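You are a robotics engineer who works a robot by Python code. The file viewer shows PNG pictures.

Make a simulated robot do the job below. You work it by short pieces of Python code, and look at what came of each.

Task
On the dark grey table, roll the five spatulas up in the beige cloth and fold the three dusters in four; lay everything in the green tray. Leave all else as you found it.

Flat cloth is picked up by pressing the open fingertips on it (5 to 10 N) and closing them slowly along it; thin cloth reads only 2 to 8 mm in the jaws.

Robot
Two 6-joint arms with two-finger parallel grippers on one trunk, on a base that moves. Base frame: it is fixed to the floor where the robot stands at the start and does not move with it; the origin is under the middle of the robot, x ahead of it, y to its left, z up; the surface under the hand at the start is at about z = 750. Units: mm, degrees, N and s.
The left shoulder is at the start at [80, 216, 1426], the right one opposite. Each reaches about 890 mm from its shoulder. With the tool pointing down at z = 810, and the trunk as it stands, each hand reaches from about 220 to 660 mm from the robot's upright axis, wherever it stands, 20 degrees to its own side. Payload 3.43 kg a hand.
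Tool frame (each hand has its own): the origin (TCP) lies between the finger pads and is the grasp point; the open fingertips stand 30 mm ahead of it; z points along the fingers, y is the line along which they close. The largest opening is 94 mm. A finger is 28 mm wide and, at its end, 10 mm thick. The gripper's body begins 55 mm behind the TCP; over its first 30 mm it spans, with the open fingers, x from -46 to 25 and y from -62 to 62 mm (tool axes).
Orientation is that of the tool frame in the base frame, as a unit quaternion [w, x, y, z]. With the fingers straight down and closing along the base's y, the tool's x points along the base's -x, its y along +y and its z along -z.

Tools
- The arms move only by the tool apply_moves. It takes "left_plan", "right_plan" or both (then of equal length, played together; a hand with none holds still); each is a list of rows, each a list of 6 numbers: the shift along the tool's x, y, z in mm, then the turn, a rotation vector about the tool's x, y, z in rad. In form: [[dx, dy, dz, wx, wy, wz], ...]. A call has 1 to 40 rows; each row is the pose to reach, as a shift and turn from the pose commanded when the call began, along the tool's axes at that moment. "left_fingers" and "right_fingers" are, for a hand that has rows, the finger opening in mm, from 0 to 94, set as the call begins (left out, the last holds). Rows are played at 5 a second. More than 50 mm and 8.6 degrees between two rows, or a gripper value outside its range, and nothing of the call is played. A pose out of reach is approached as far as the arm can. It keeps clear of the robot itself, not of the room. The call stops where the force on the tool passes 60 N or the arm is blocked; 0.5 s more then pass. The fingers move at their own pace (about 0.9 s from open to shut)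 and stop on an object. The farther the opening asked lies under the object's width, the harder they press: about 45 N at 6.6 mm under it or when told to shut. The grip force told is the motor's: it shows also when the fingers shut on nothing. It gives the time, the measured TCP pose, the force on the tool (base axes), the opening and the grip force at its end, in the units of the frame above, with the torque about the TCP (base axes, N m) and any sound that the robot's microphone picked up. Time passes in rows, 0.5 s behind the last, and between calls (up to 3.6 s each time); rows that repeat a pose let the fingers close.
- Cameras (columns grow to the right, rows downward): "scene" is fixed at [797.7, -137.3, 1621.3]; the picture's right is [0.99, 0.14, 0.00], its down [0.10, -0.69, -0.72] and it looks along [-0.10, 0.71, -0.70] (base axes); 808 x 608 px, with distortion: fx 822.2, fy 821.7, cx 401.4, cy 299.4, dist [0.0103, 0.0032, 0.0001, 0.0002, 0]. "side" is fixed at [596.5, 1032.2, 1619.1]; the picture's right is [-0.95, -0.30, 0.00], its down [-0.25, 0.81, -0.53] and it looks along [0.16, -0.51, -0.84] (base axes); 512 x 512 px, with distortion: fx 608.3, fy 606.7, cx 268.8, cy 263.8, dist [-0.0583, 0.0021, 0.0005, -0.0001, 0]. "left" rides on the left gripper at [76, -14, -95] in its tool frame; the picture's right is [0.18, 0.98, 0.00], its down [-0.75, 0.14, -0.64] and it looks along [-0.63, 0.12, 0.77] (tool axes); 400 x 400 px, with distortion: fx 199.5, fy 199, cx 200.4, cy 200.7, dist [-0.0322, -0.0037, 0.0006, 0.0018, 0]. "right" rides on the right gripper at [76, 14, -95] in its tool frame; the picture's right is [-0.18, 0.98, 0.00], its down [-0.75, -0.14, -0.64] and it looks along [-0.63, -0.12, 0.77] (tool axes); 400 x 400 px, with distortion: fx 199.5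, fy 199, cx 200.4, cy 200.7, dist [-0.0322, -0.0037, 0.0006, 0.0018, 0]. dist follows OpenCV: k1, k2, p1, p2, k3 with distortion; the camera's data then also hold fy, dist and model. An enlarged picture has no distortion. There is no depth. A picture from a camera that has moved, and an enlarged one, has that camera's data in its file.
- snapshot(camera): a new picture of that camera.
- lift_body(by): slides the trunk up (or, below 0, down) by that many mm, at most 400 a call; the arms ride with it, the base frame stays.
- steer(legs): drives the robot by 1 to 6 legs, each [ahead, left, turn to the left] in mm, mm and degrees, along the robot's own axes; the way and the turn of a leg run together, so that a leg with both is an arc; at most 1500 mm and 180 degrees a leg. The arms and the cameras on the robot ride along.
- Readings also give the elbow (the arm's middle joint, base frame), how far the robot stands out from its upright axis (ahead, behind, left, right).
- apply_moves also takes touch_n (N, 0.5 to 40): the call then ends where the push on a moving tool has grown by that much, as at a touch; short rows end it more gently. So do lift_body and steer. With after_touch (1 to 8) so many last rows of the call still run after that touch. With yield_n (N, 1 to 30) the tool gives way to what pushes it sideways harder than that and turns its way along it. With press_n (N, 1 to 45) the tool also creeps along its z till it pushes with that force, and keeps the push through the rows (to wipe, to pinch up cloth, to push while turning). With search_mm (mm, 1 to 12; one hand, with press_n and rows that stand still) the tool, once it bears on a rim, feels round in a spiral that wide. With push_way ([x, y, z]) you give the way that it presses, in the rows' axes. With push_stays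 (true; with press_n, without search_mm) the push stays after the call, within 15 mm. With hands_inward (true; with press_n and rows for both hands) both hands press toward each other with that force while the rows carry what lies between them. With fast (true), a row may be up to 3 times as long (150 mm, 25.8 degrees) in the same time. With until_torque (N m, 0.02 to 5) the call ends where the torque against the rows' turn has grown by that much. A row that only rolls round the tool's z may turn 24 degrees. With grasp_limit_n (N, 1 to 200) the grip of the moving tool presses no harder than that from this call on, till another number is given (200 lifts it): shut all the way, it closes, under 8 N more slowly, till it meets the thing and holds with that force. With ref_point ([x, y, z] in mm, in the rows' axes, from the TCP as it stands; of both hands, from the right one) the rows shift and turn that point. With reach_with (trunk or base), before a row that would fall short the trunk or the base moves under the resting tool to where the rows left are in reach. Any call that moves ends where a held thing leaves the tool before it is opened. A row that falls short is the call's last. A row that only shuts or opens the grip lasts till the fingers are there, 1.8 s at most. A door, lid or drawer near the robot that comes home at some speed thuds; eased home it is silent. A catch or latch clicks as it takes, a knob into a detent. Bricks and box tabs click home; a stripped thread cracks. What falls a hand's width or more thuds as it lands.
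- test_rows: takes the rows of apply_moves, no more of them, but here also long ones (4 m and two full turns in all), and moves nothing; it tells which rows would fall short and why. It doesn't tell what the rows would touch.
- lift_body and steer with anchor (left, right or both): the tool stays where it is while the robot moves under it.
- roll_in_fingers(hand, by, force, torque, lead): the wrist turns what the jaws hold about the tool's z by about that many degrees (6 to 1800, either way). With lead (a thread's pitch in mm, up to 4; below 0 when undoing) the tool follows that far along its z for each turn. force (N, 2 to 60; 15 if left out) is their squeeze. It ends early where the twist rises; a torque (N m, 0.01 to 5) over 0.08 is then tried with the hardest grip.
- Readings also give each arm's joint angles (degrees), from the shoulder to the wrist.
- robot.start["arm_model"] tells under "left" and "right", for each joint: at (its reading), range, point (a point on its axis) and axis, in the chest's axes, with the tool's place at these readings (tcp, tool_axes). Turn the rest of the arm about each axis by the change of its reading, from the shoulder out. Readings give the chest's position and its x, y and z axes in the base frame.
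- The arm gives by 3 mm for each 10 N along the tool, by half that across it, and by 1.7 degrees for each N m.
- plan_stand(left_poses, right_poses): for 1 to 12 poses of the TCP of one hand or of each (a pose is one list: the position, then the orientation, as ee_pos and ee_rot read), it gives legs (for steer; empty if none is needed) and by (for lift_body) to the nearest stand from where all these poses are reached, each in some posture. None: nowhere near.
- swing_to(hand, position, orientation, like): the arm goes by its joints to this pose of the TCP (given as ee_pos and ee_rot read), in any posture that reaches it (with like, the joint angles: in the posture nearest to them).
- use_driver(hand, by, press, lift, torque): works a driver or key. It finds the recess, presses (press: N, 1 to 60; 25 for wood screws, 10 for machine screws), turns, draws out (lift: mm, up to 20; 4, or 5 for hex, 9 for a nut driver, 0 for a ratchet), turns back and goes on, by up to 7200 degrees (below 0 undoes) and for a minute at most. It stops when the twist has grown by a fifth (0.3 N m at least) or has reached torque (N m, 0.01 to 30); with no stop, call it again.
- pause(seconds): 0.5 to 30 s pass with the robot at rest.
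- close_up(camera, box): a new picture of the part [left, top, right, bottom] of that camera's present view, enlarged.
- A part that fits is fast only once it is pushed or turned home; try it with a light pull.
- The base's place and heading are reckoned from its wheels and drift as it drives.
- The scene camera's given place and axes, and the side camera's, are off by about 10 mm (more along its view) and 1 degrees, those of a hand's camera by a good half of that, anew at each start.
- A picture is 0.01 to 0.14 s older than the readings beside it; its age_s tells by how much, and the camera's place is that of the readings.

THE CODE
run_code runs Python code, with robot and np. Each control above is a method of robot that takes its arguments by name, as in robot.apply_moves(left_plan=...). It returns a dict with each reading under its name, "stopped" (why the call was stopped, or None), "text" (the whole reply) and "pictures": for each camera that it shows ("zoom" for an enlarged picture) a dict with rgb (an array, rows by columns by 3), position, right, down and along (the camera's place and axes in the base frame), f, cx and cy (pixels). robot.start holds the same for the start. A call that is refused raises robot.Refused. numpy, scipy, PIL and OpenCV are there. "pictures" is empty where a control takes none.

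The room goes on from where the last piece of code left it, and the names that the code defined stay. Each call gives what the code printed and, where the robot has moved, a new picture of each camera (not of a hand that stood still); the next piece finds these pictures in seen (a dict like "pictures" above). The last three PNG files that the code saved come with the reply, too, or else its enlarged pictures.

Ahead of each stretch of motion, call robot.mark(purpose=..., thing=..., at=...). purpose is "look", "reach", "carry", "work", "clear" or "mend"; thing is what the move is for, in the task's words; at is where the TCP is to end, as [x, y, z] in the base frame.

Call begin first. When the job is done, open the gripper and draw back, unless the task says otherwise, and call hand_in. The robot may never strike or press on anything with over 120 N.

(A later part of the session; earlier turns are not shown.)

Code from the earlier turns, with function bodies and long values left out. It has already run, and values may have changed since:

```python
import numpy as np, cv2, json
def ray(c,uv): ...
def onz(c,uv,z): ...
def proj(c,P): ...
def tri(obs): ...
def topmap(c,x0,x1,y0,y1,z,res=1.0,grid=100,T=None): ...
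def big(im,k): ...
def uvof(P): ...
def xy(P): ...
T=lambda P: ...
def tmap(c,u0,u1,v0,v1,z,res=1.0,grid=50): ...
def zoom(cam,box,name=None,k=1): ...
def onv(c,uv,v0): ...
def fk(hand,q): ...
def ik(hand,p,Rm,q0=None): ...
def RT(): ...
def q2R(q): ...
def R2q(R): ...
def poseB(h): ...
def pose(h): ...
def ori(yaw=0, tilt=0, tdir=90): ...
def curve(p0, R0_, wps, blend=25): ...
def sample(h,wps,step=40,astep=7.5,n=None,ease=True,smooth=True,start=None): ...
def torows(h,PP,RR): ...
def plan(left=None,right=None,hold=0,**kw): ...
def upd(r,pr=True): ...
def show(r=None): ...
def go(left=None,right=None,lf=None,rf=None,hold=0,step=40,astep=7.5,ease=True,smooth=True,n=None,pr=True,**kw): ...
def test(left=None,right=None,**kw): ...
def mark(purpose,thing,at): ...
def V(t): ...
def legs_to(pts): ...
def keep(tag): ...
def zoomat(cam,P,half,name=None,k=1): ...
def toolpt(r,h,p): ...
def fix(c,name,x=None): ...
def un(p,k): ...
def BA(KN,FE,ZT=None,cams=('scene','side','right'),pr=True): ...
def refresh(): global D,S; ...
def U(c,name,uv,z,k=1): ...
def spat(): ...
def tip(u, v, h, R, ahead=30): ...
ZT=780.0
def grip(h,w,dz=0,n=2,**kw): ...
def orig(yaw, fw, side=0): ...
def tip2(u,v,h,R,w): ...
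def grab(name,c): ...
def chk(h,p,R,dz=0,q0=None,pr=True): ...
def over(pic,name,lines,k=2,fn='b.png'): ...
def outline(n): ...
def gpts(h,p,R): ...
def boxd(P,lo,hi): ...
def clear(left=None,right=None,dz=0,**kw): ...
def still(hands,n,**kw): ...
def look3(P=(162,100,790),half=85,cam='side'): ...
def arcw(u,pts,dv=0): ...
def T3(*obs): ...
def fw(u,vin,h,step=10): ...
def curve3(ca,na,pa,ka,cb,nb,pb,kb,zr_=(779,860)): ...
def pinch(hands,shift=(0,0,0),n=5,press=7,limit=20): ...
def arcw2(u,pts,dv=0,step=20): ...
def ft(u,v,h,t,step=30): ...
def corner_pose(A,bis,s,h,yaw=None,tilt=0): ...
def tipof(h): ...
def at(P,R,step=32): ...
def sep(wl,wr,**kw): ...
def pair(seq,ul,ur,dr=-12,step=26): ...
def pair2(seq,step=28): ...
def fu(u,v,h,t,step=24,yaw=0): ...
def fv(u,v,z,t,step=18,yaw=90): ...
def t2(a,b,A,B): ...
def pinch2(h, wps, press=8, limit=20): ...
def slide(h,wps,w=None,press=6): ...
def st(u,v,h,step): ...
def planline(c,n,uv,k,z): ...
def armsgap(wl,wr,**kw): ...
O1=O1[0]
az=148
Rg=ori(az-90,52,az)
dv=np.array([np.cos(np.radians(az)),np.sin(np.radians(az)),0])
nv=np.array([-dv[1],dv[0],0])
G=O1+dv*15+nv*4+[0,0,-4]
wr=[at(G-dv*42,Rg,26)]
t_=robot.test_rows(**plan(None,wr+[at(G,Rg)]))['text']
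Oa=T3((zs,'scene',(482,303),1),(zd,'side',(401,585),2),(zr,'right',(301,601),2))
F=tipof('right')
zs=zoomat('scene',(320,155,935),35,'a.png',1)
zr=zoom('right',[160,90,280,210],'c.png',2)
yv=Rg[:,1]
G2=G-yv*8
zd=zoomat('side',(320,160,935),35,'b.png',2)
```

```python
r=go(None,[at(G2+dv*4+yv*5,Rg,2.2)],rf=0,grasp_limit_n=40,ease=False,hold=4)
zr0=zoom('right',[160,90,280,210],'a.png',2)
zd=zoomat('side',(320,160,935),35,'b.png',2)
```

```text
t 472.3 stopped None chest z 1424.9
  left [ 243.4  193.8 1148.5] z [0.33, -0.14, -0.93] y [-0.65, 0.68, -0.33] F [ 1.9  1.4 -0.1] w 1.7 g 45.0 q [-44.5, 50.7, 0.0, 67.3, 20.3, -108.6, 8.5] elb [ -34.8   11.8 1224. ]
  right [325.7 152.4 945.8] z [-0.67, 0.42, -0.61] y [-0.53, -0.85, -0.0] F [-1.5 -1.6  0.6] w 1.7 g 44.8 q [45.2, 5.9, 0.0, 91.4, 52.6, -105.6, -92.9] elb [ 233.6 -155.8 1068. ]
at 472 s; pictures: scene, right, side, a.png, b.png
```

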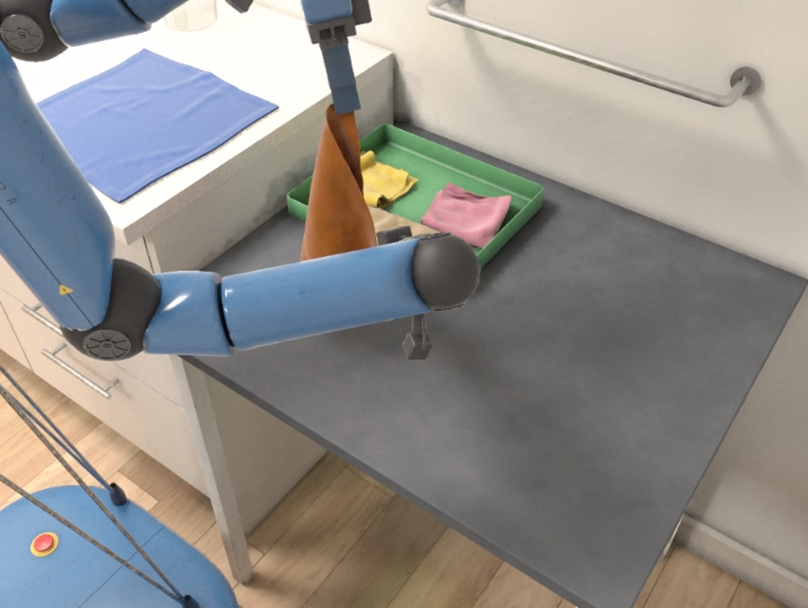

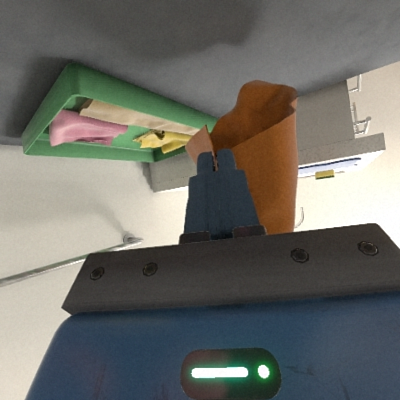

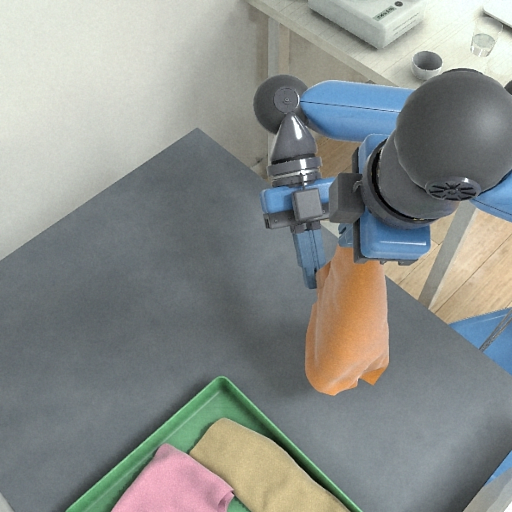

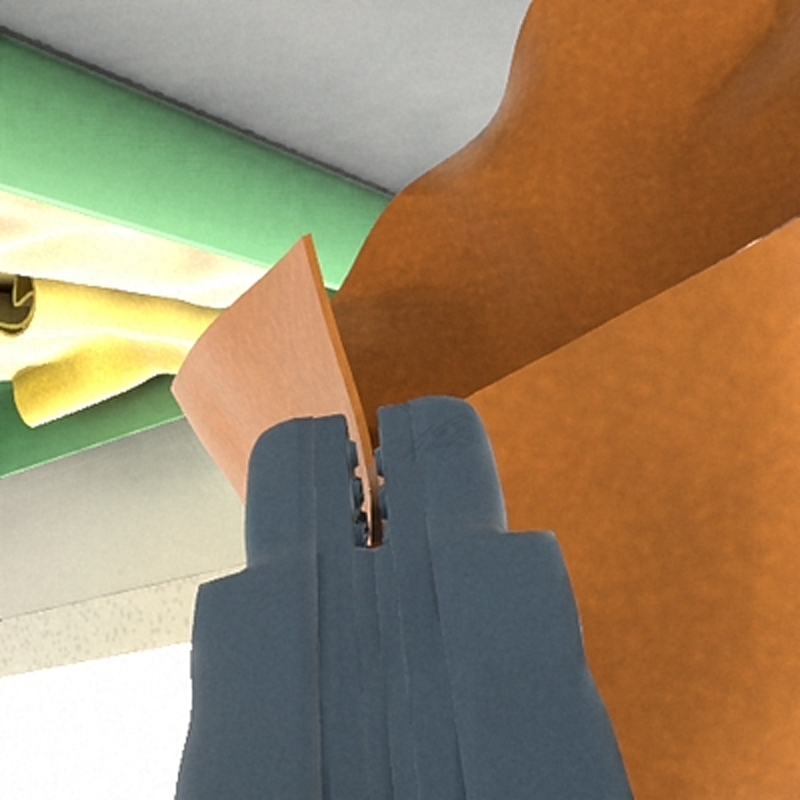

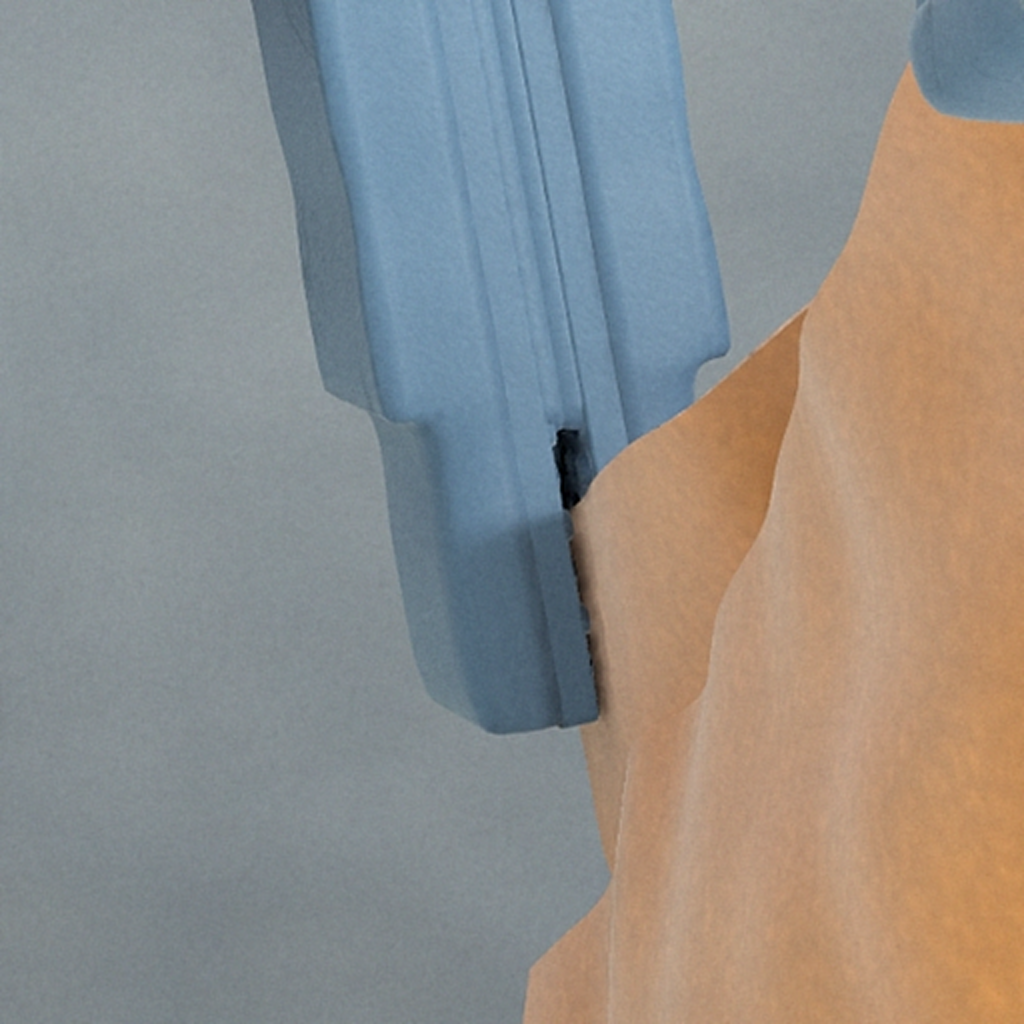

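```python
wl=[at((218,182,1108),ori(0,25,10),30),at((172,157,1070),ori(48,25,48),30),at((135,137,1030),ori(90,23,90),26)]
wr=[at((325,160,985),ori(66,44,128),30),at((340,148,1018),ori(78,33,108),30),at((345,137,1030),ori(90,23,90),26)]
armsgap(wl,wr);sep(wl,wr)
t_=robot.test_rows(**plan(wl,wr))['text'];print(t_[:400])
if 'every row' in t_:
    mark('work','orange duster',wr[-1][0])
    r=go(wl,wr)
```

```text
gap [132, 128, 123, 119, 116, 114, 114, 113, 114, 116, 114, 103, 95, 86, 80, 75, 66, 58, 56]
j6 L -109 -104 R -112 -103
sep [197. 189. 182. 175. 170. 166. 164. 164. 164. 165. 168. 172. 177. 182. 187. 193. 200. 207. 210.]
every row is in reach
t 476.6 stopped None chest z 1424.9
  left [ 135.   126.  1057.1] z [-0.0, 0.4, -0.92] y [-0.0, -0.92, -0.4] F [0.4 3.6 0.7] w 1.7 g 45.2 q [-56.8, 22.3, 0.0, 100.7, -20.8, -108.8, 138.2] elb [-106.4 -110.5 1104. ]
  right [ 344.7  126.1 1057.7] z [-0.0, 0.39, -0.92] y [-0.0, -0.92, -0.39] F [-1.7  1.2  0.2] w 1.7 g 45.4 q [32.2, 0.7, 0.0, 131.1, 13.1, -111.9, -115.7] elb [ 203.  -172.9 1063. ]
at 477 s; pictures: scene, right, left, side
```

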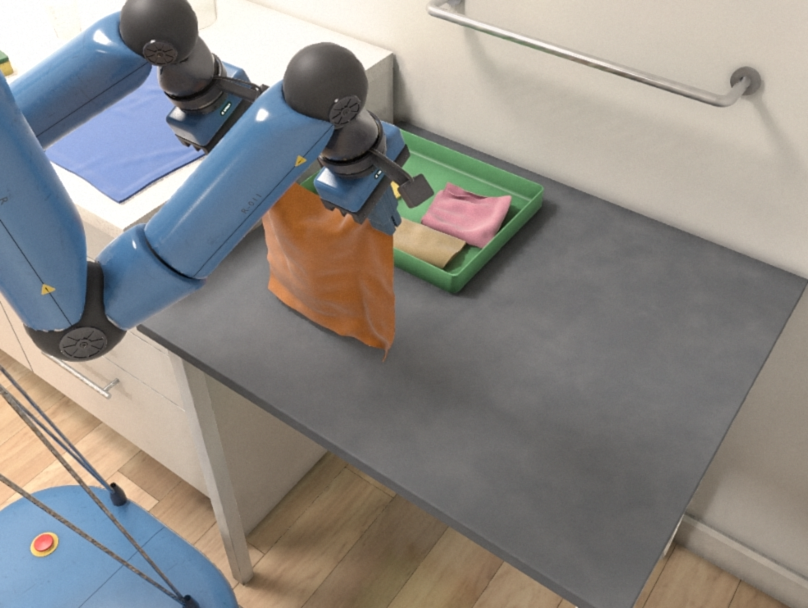

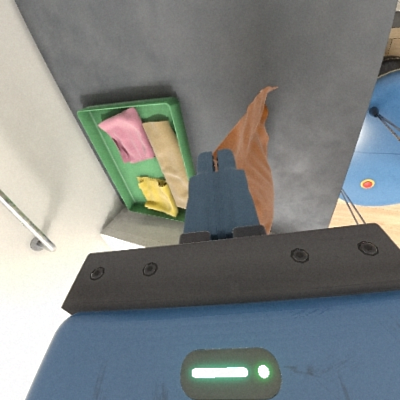

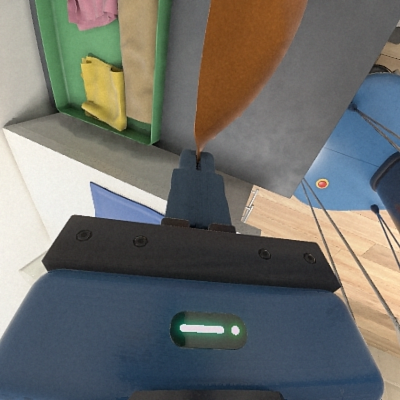

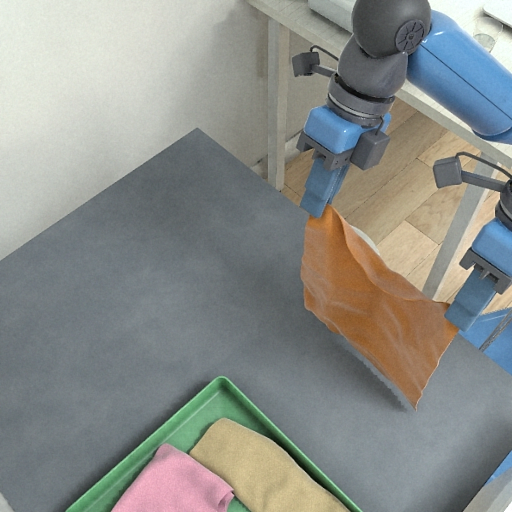

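```python
zs=zoomat('scene',(240,140,915),125,'a.png',1)
zd=zoomat('side',(240,140,930),120,'b.png',2)
zr=zoom('right',[190,60,310,180],'c.png',2)
print(tipof('left'),tipof('right'))
```

```text
[ 134.9  137.9 1029.6] [ 344.7  137.7 1030. ]
at 478 s; pictures: a.png, b.png, c.png
```

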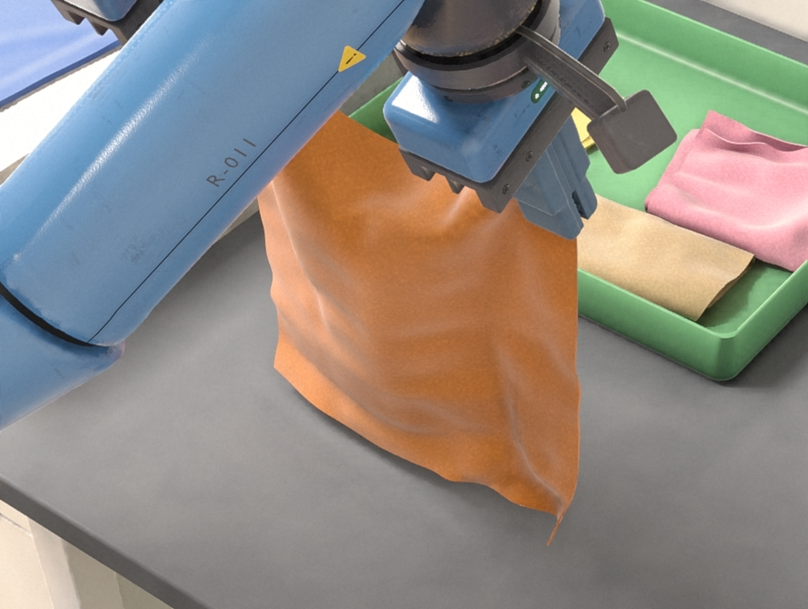

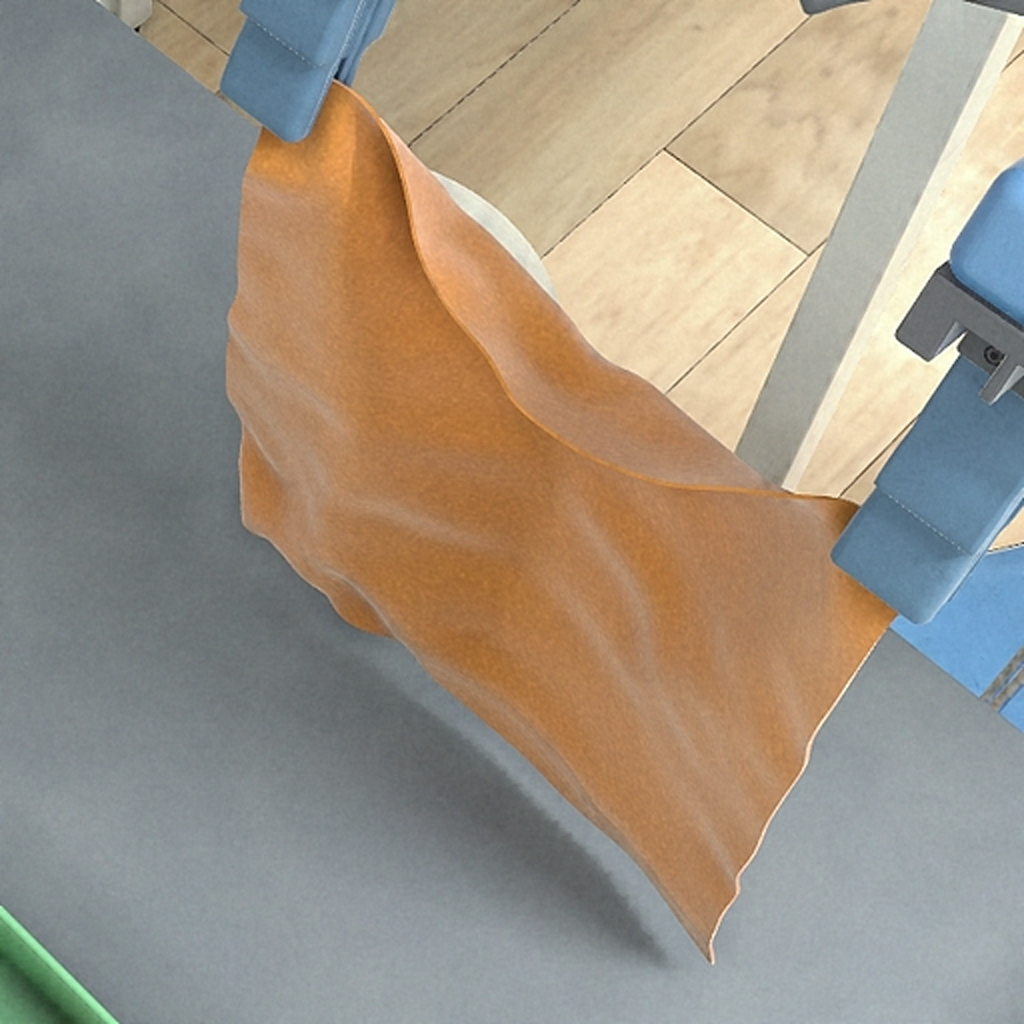

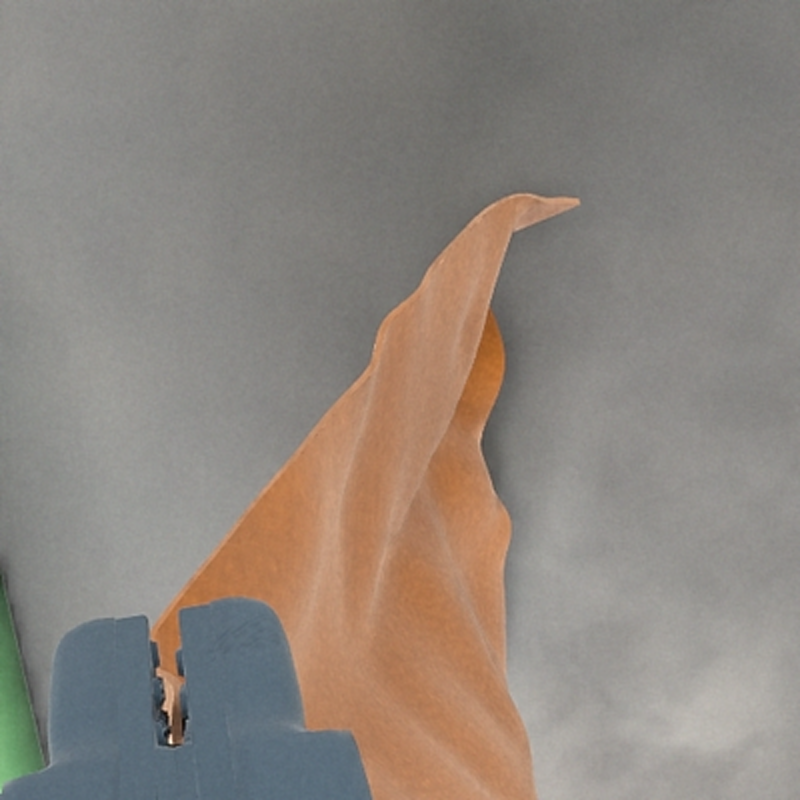

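```python
print('R',T3((zs,'scene',(548,545),1),(zr,'right',(580,202),2)))
print('L',T3((zs,'scene',(274,366),1),(zd,'side',(713,963),2)))
curve3(zd,'side',[(245,528),(330,600),(370,632),(430,675),(520,750),(600,830),(660,895),(713,963)],2,zs,'scene',[(556,513),(520,505),(490,485),(450,481),(420,463),(370,440),(320,408),(295,390),(274,366)],1,zr_=(780,860))
```

```text
R (array([340.8, 126.4, 804.4]), [1.1, 1.1])
L (array([120.5, 151.2, 796.3]), [0.5, 0.5])
(245, 528) [332.6 147.5 805.8] 0.8
(330, 600) [293.9 145.2 801.2] 0.2
(370, 632) [276.6 143.3 798.5] 0.3
(430, 675) [252.  139.6 795.8] 0.2
(520, 750) [212.5 138.6 795. ] 0.3
(600, 830) [175.5 141.  793.5] 0.3
(660, 895) [147.4 144.4 793.2] 0.3
(713, 963) [120.9 151.1 795.2] 0.2
at 478 s; pictures: none, as the robot has not moved
```

```python
wl,wr=pair([(143,240,23),(177,225,22),(227,191,21),(265,150,22),(288,112,23)],126,352,dr=-8,step=24)
armsgap(wl,wr);sep(wl,wr)
t_=robot.test_rows(**plan(wl,wr))['text'];print(t_[:400])
if 'every row' in t_:
    mark('work','orange duster',wr[-1][0])
    r=go(wl,wr)
    zs=zoomat('scene',(240,200,810),85,'a.png',1)
    zd=zoomat('side',(240,210,820),115,'b.png',2)
```

```text
gap [69, 73, 73, 73, 73, 73, 73, 73, 73, 73, 73]
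j6 L -108 -74 R -110 -79
sep [223. 226. 226. 226. 226. 226. 226. 226. 226. 226. 226.]
every row is in reach
t 481.1 stopped None chest z 1424.9
  left [126.5 276.  919. ] z [0.01, 0.39, -0.92] y [-0.0, -0.92, -0.39] F [1.  3.9 1.1] w 1.7 g 45.1 q [-42.6, 33.4, 0.0, 57.0, -15.8, -73.8, 135.1] elb [ -92.7  -34.2 1143. ]
  right [351.8 276.  911.4] z [0.0, 0.39, -0.92] y [0.01, -0.92, -0.39] F [-0.9  0.4  0.4] w 1.7 g 44.2 q [22.3, 13.3, 0.0, 86.8, 8.9, -79.1, -113.5] elb [ 227.4  -97.5 1081. ]
at 481 s; pictures: scene, right, left, side, a.png, b.png
```

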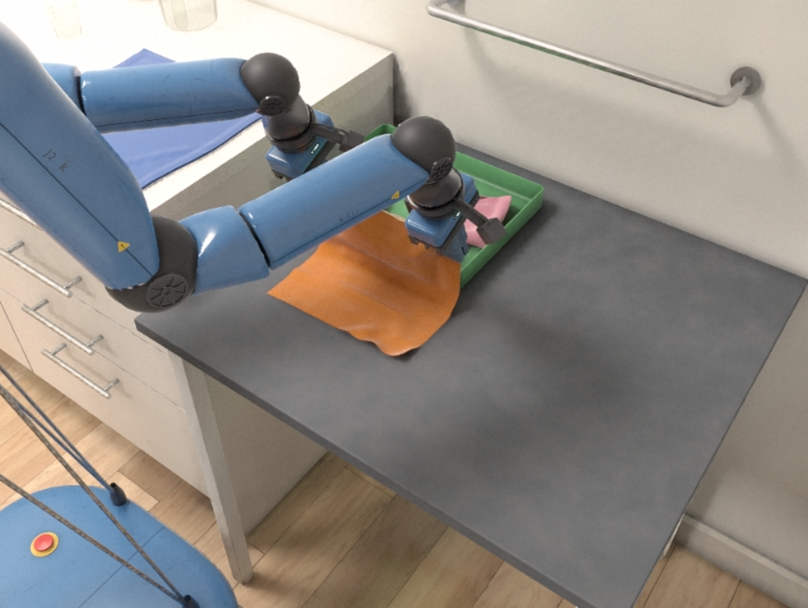

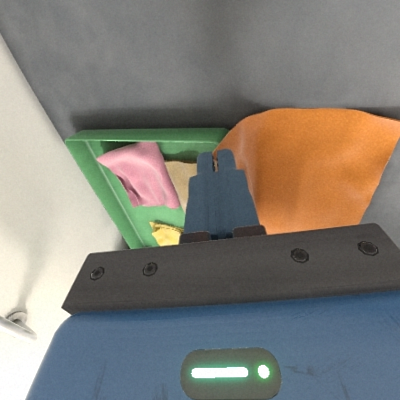

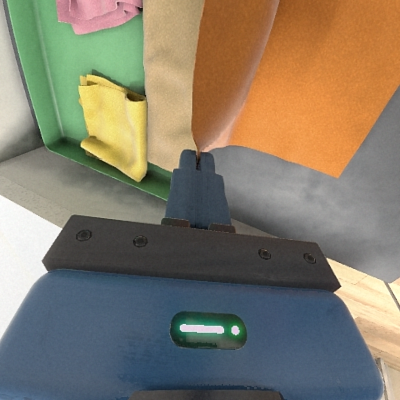

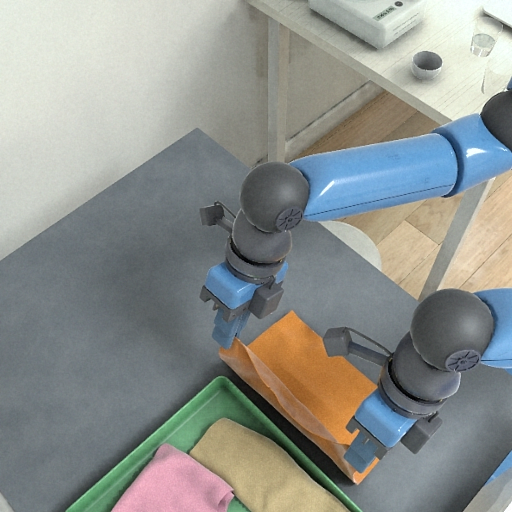

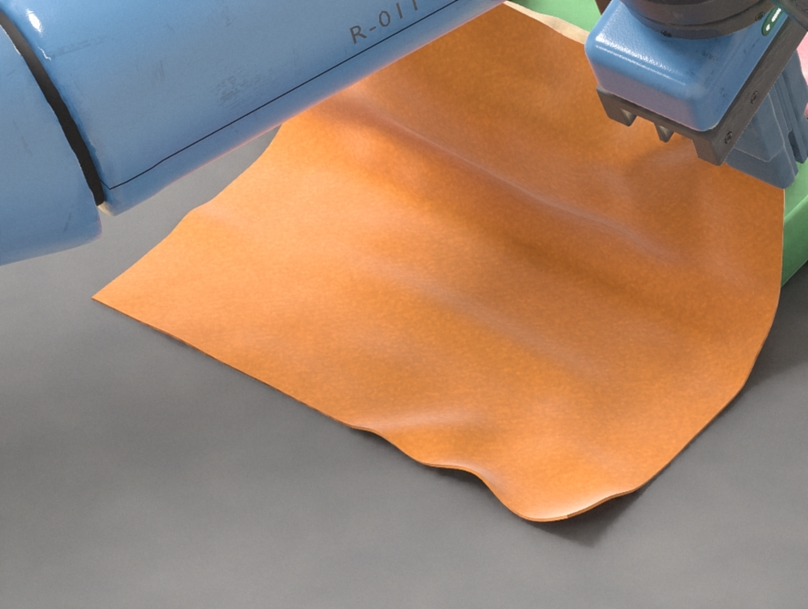

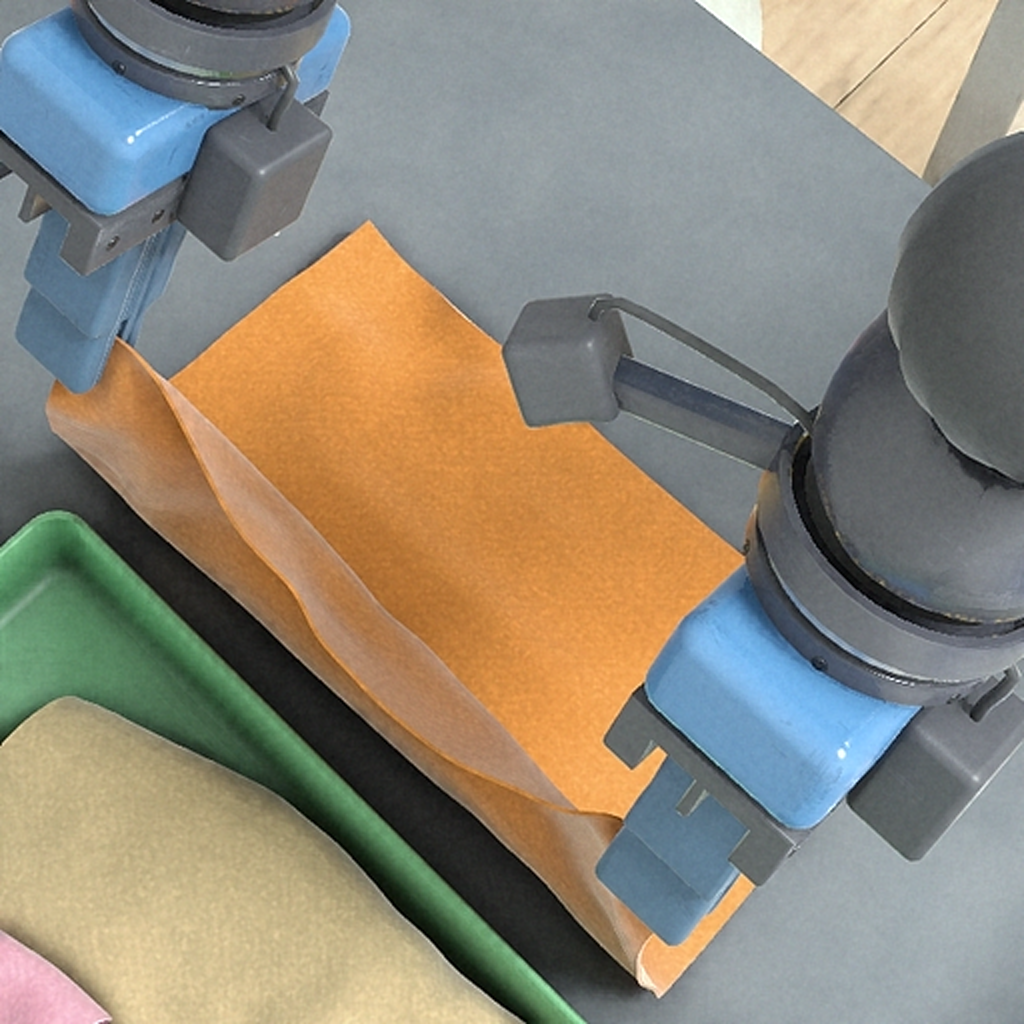

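```python
print('R',T3((zs,'scene',(568,515),1),(zd,'side',(369,220),2)))
print('L',U(zs,'scene',(92,298),781,1),T3((zs,'scene',(92,298),1),(seen['left'],'left',(339,177),1)))
print(U(zs,'scene',[(220,362),(340,420),(425,463),(525,517),(640,490),(700,432),(745,385),(185,215)],782,1).round())
print(U(zd,'side',[(280,290),(175,378),(480,327),(600,432),(740,553),(752,890),(660,995)],782,2).round())
zl=zoom('left',[165,110,235,180],'a.png',2)
zr=zoom('right',[185,115,255,185],'b.png',2)
```

```text
R (array([349.7, 158. , 794.8]), [0.0, 0.0])
L [[114.  150.7 781. ]] (array([112.7, 152.2, 778.9]), [0.2, 0.2])
[[182. 153. 782.]
 [241. 156. 782.]
 [282. 157. 782.]
 [330. 157. 782.]
 [358. 194. 782.]
 [360. 233. 782.]
 [360. 265. 782.]
 [112. 211. 782.]]
[[357. 194. 782.]
 [358. 242. 782.]
 [299. 156. 782.]
 [245. 155. 782.]
 [186. 155. 782.]
 [115. 235. 782.]
 [114. 277. 782.]]
at 481 s; pictures: a.png, b.png
```

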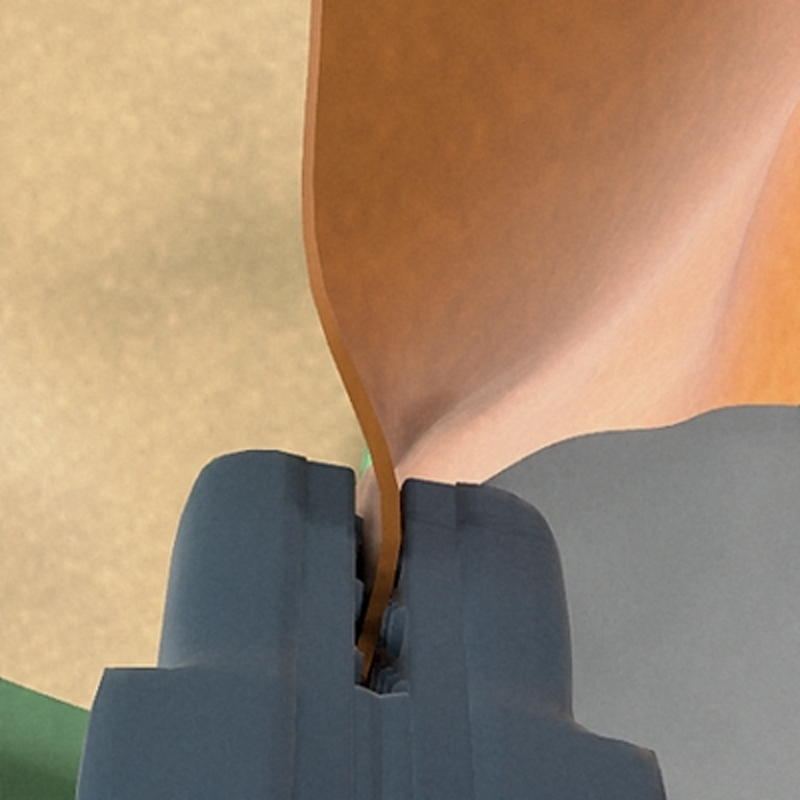

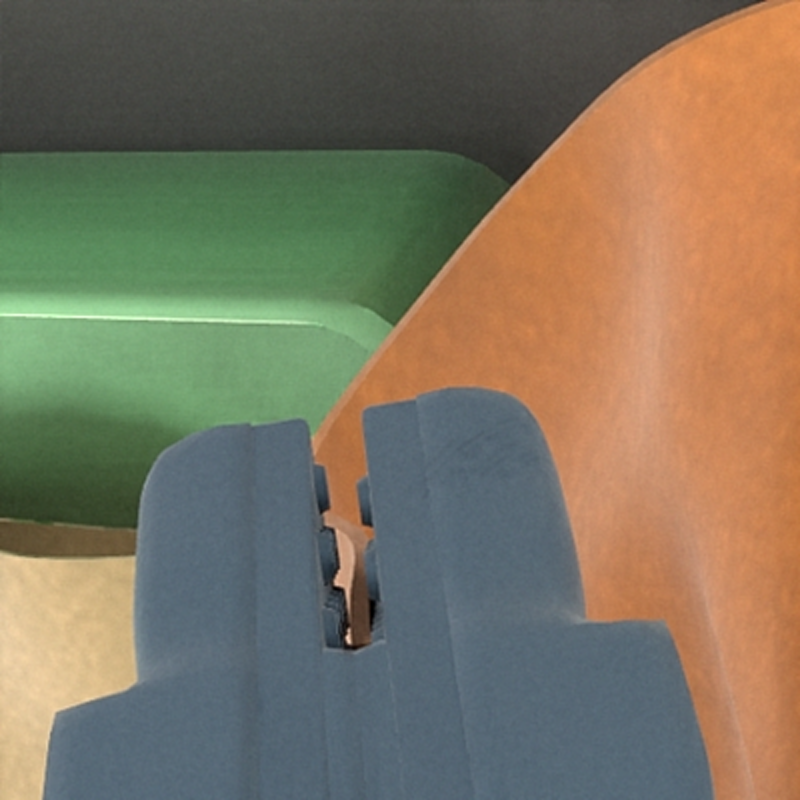

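```python
wl,wr=pair2([((121,256,105),(350,257,98),24),((115,208,76),(346,213,71),27),((112,180,41),(344,188,40),30),((111,167,15),(343,176,17),32)],step=26)
c_=clear(wl,wr);sep(wl,wr)
t_=robot.test_rows(**plan(wl,wr))['text'];print(t_[:400])
if 'every row' in t_:
    mark('work','orange duster',wr[-1][0])
    r=go(wl,wr)
    zd=zoomat('side',(235,210,790),105,'b.png',2)
    zl=zoom('left',[150,0,330,200],'a.png',2)
    zr=zoom('right',[120,100,260,200],'c.png',2)
```

```text
{'left ik': 0, 'left j6': -76, 'left j7': 155, 'left table': 48, 'right ik': 0, 'right j6': -79, 'right j7': 128, 'right table': 50, 'arms': 74}
sep [227. 229. 230. 231. 232. 232. 232. 232.]
every row is in reach
t 483.4 stopped None chest z 1424.9
  left [110.8 151.3 820.8] z [-0.0, 0.53, -0.85] y [-0.0, -0.85, -0.53] F [ 0.3  3.1 -0.2] w 1.7 g 44.8 q [-55.3, 15.2, 0.0, 65.1, -29.3, -64.4, 155.1] elb [-142.7 -129.5 1085. ]
  right [342.5 160.2 822.4] z [0.0, 0.53, -0.85] y [-0.0, -0.85, -0.53] F [-0.9  0.3  1.7] w 1.7 g 45.4 q [31.3, -7.1, 0.0, 92.1, 19.2, -58.4, -128.0] elb [ 175.8 -214.4 1061. ]
at 483 s; pictures: scene, right, left, side, b.png, a.png, c.png
```

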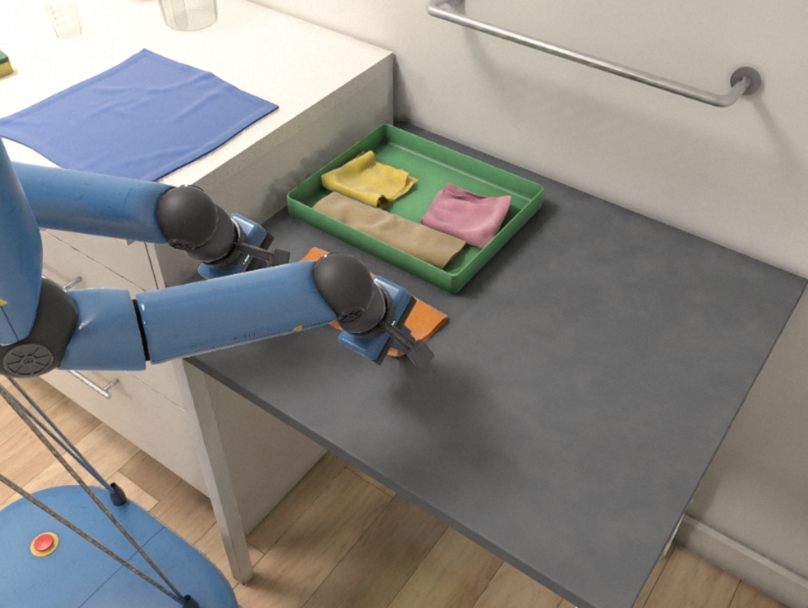

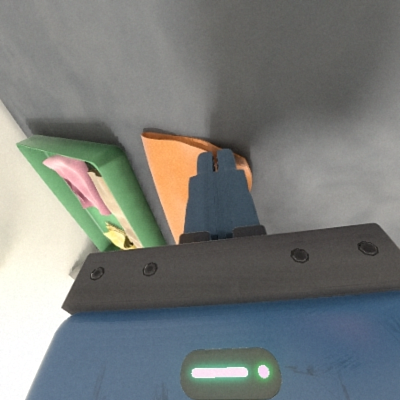

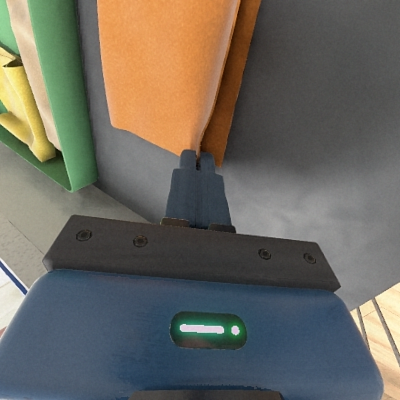

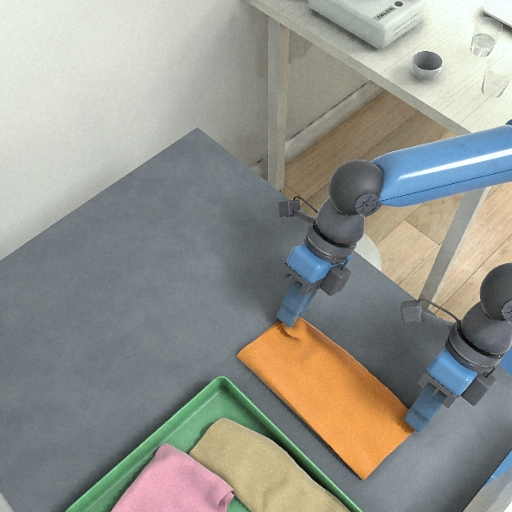

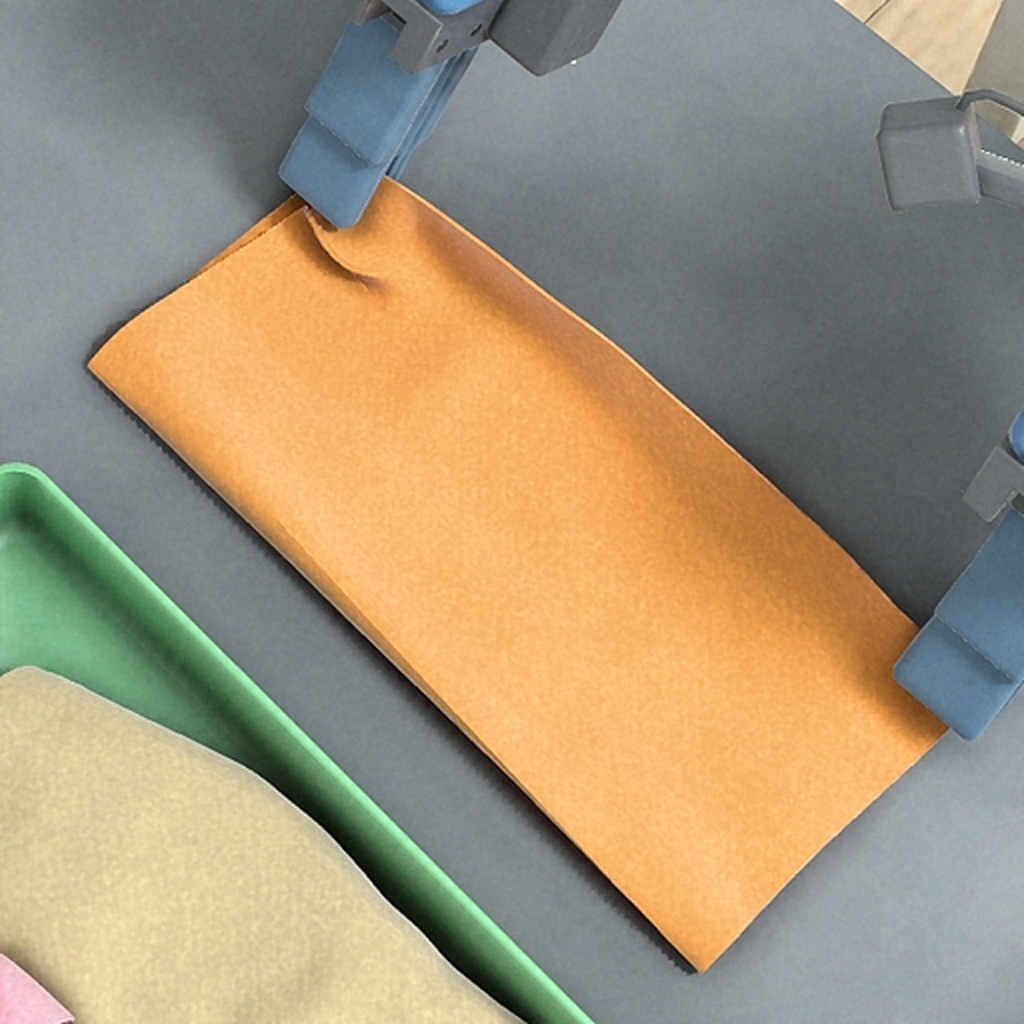

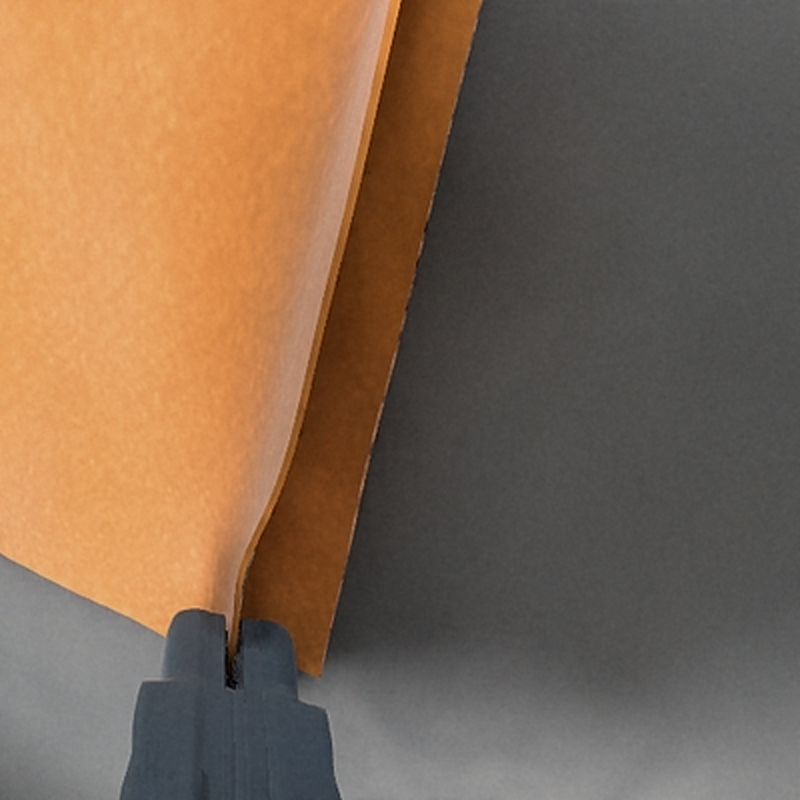

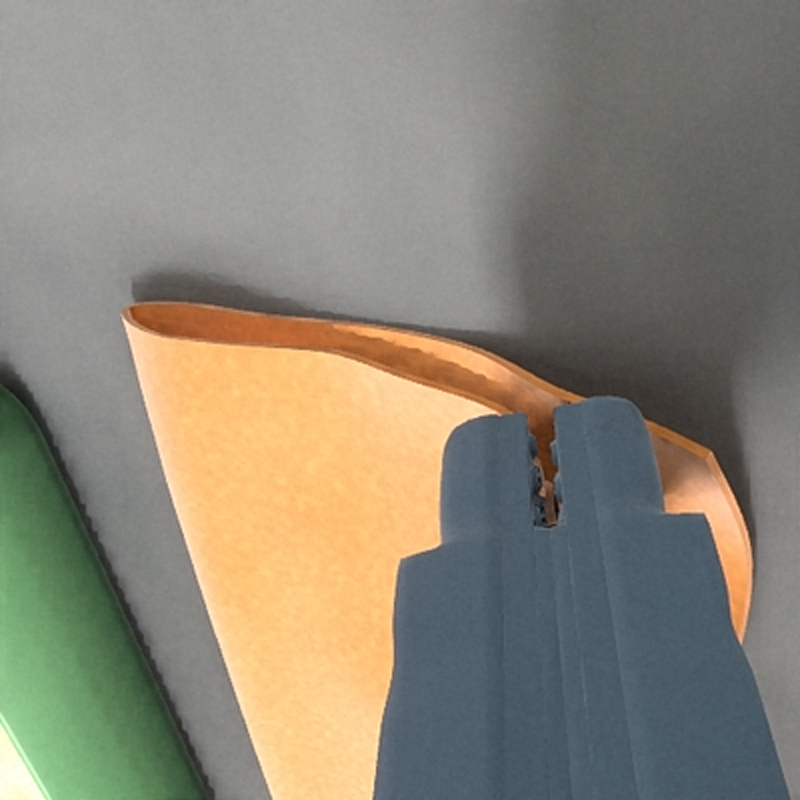

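```python
print('fold',T3((zr,'right',(123,314),2),(zd,'side',(88,366),2)),U(zd,'side',[(400,680),(702,972)],786,2).round())
print('bottom');curve3(zd,'side',[(190,278),(235,243),(295,195)],2,zr,'right',[(200,304),(300,318),(400,328),(480,347),(570,395),(650,420),(710,450)],2,zr_=(775,810))
print('top');curve3(zd,'side',[(125,325),(160,300),(190,280),(240,248),(300,207)],2,zr,'right',[(125,318),(150,335),(230,345),(330,350),(400,375),(460,395),(520,415)],2,zr_=(775,810))
print('hem L',U(zl,'left',[(320,677),(400,330),(480,0)],781,2).round())
```

```text
fold (array([356.9, 265. , 784.1]), [1.0, 1.0]) [[225. 269. 786.]
 [112. 269. 786.]]
bottom
(190, 278) [357.4 223.  783.2] 0.1
(235, 243) [356.4 204.5 782.5] 0.4
(295, 195) [353.2 181.3 787.5] 0.5
top
(125, 325) [357.2 250.4 791.5] 0.1
(160, 300) [356.  236.8 790.5] 0.3
(190, 280) [355.2 225.  788.2] 0.4
(240, 248) [352.4 206.2 787.2] 0.3
(300, 207) [348.5 183.9 789.5] 6.2
hem L [[112. 151. 781.]
 [175. 155. 781.]
 [212. 156. 781.]]
at 483 s; pictures: none, as the robot has not moved
```

```python
wl,wr=pair2([((104,167,14),(335,176,16),32)],step=8)
r=go(wl,wr)
wl=[at((104,164,ZT+24),ori(90,31,90),4),at((100,140,ZT+70),ori(90,29,90),26),at((50,112,ZT+170),ori(98,30,72),36),at((-25,80,1005),ori(108,35,52),36)]
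wr=[at((335,173,ZT+26),ori(90,31,90),3.5),at((335,152,ZT+68),ori(84,25,90),24),at((335,185,ZT+75),ori(40,10,90),30),at((334,208,ZT+45),ori(0,0,90),24)]
t_=robot.test_rows(**plan(wl,wr))['text'];print(t_[:400])
if 'every row' in t_:
    mark('clear','orange duster',wr[-1][0])
    r=go(wl,wr,lf=38,rf=36,grasp_limit_n=200)
    zs=zoomat('scene',(235,210,790),75,'a.png',1)
    zd=zoomat('side',(235,210,790),105,'b.png',2)
    zr=zoom('right',[130,60,310,240],'c.png',2)
```

```text
t 484.1 stopped None chest z 1424.9
  left [104.6 150.5 819.3] z [0.0, 0.53, -0.85] y [0.01, -0.85, -0.53] F [ 1.6  3.2 -0.1] w 1.7 g 44.8 q [-55.0, 14.2, 0.0, 66.1, -29.4, -64.0, 155.4] elb [-148.4 -131.6 1083. ]
  right [335.  159.9 821.4] z [-0.0, 0.53, -0.85] y [0.0, -0.85, -0.53] F [-0.2 -0.9  1.6] w 1.7 g 44.8 q [30.3, -7.6, 0.0, 92.4, 18.9, -58.1, -127.4] elb [ 175.  -217.1 1061. ]
every row is in reach
t 488.2 stopped None chest z 1424.9
  left [ -34.8   68.1 1030.4] z [0.35, 0.45, -0.82] y [0.37, -0.87, -0.32] F [2.3 3.8 0.6] w 37.6 g 0.0 q [-38.3, -15.6, 0.0, 136.8, -0.5, -86.5, 146.8] elb [-289.6 -250.2 1066. ]
  right [334.6 208.  855.6] z [0.0, 0.0, -1.0] y [-1.0, 0.0, 0.0] F [-1.   0.5  2.4] w 35.6 g 0.1 q [19.7, 14.1, 0.0, 78.7, 0.0, -92.7, -20.2] elb [ 223.2  -91.8 1083. ]
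at 488 s; pictures: scene, right, left, side, a.png, b.png, c.png
```

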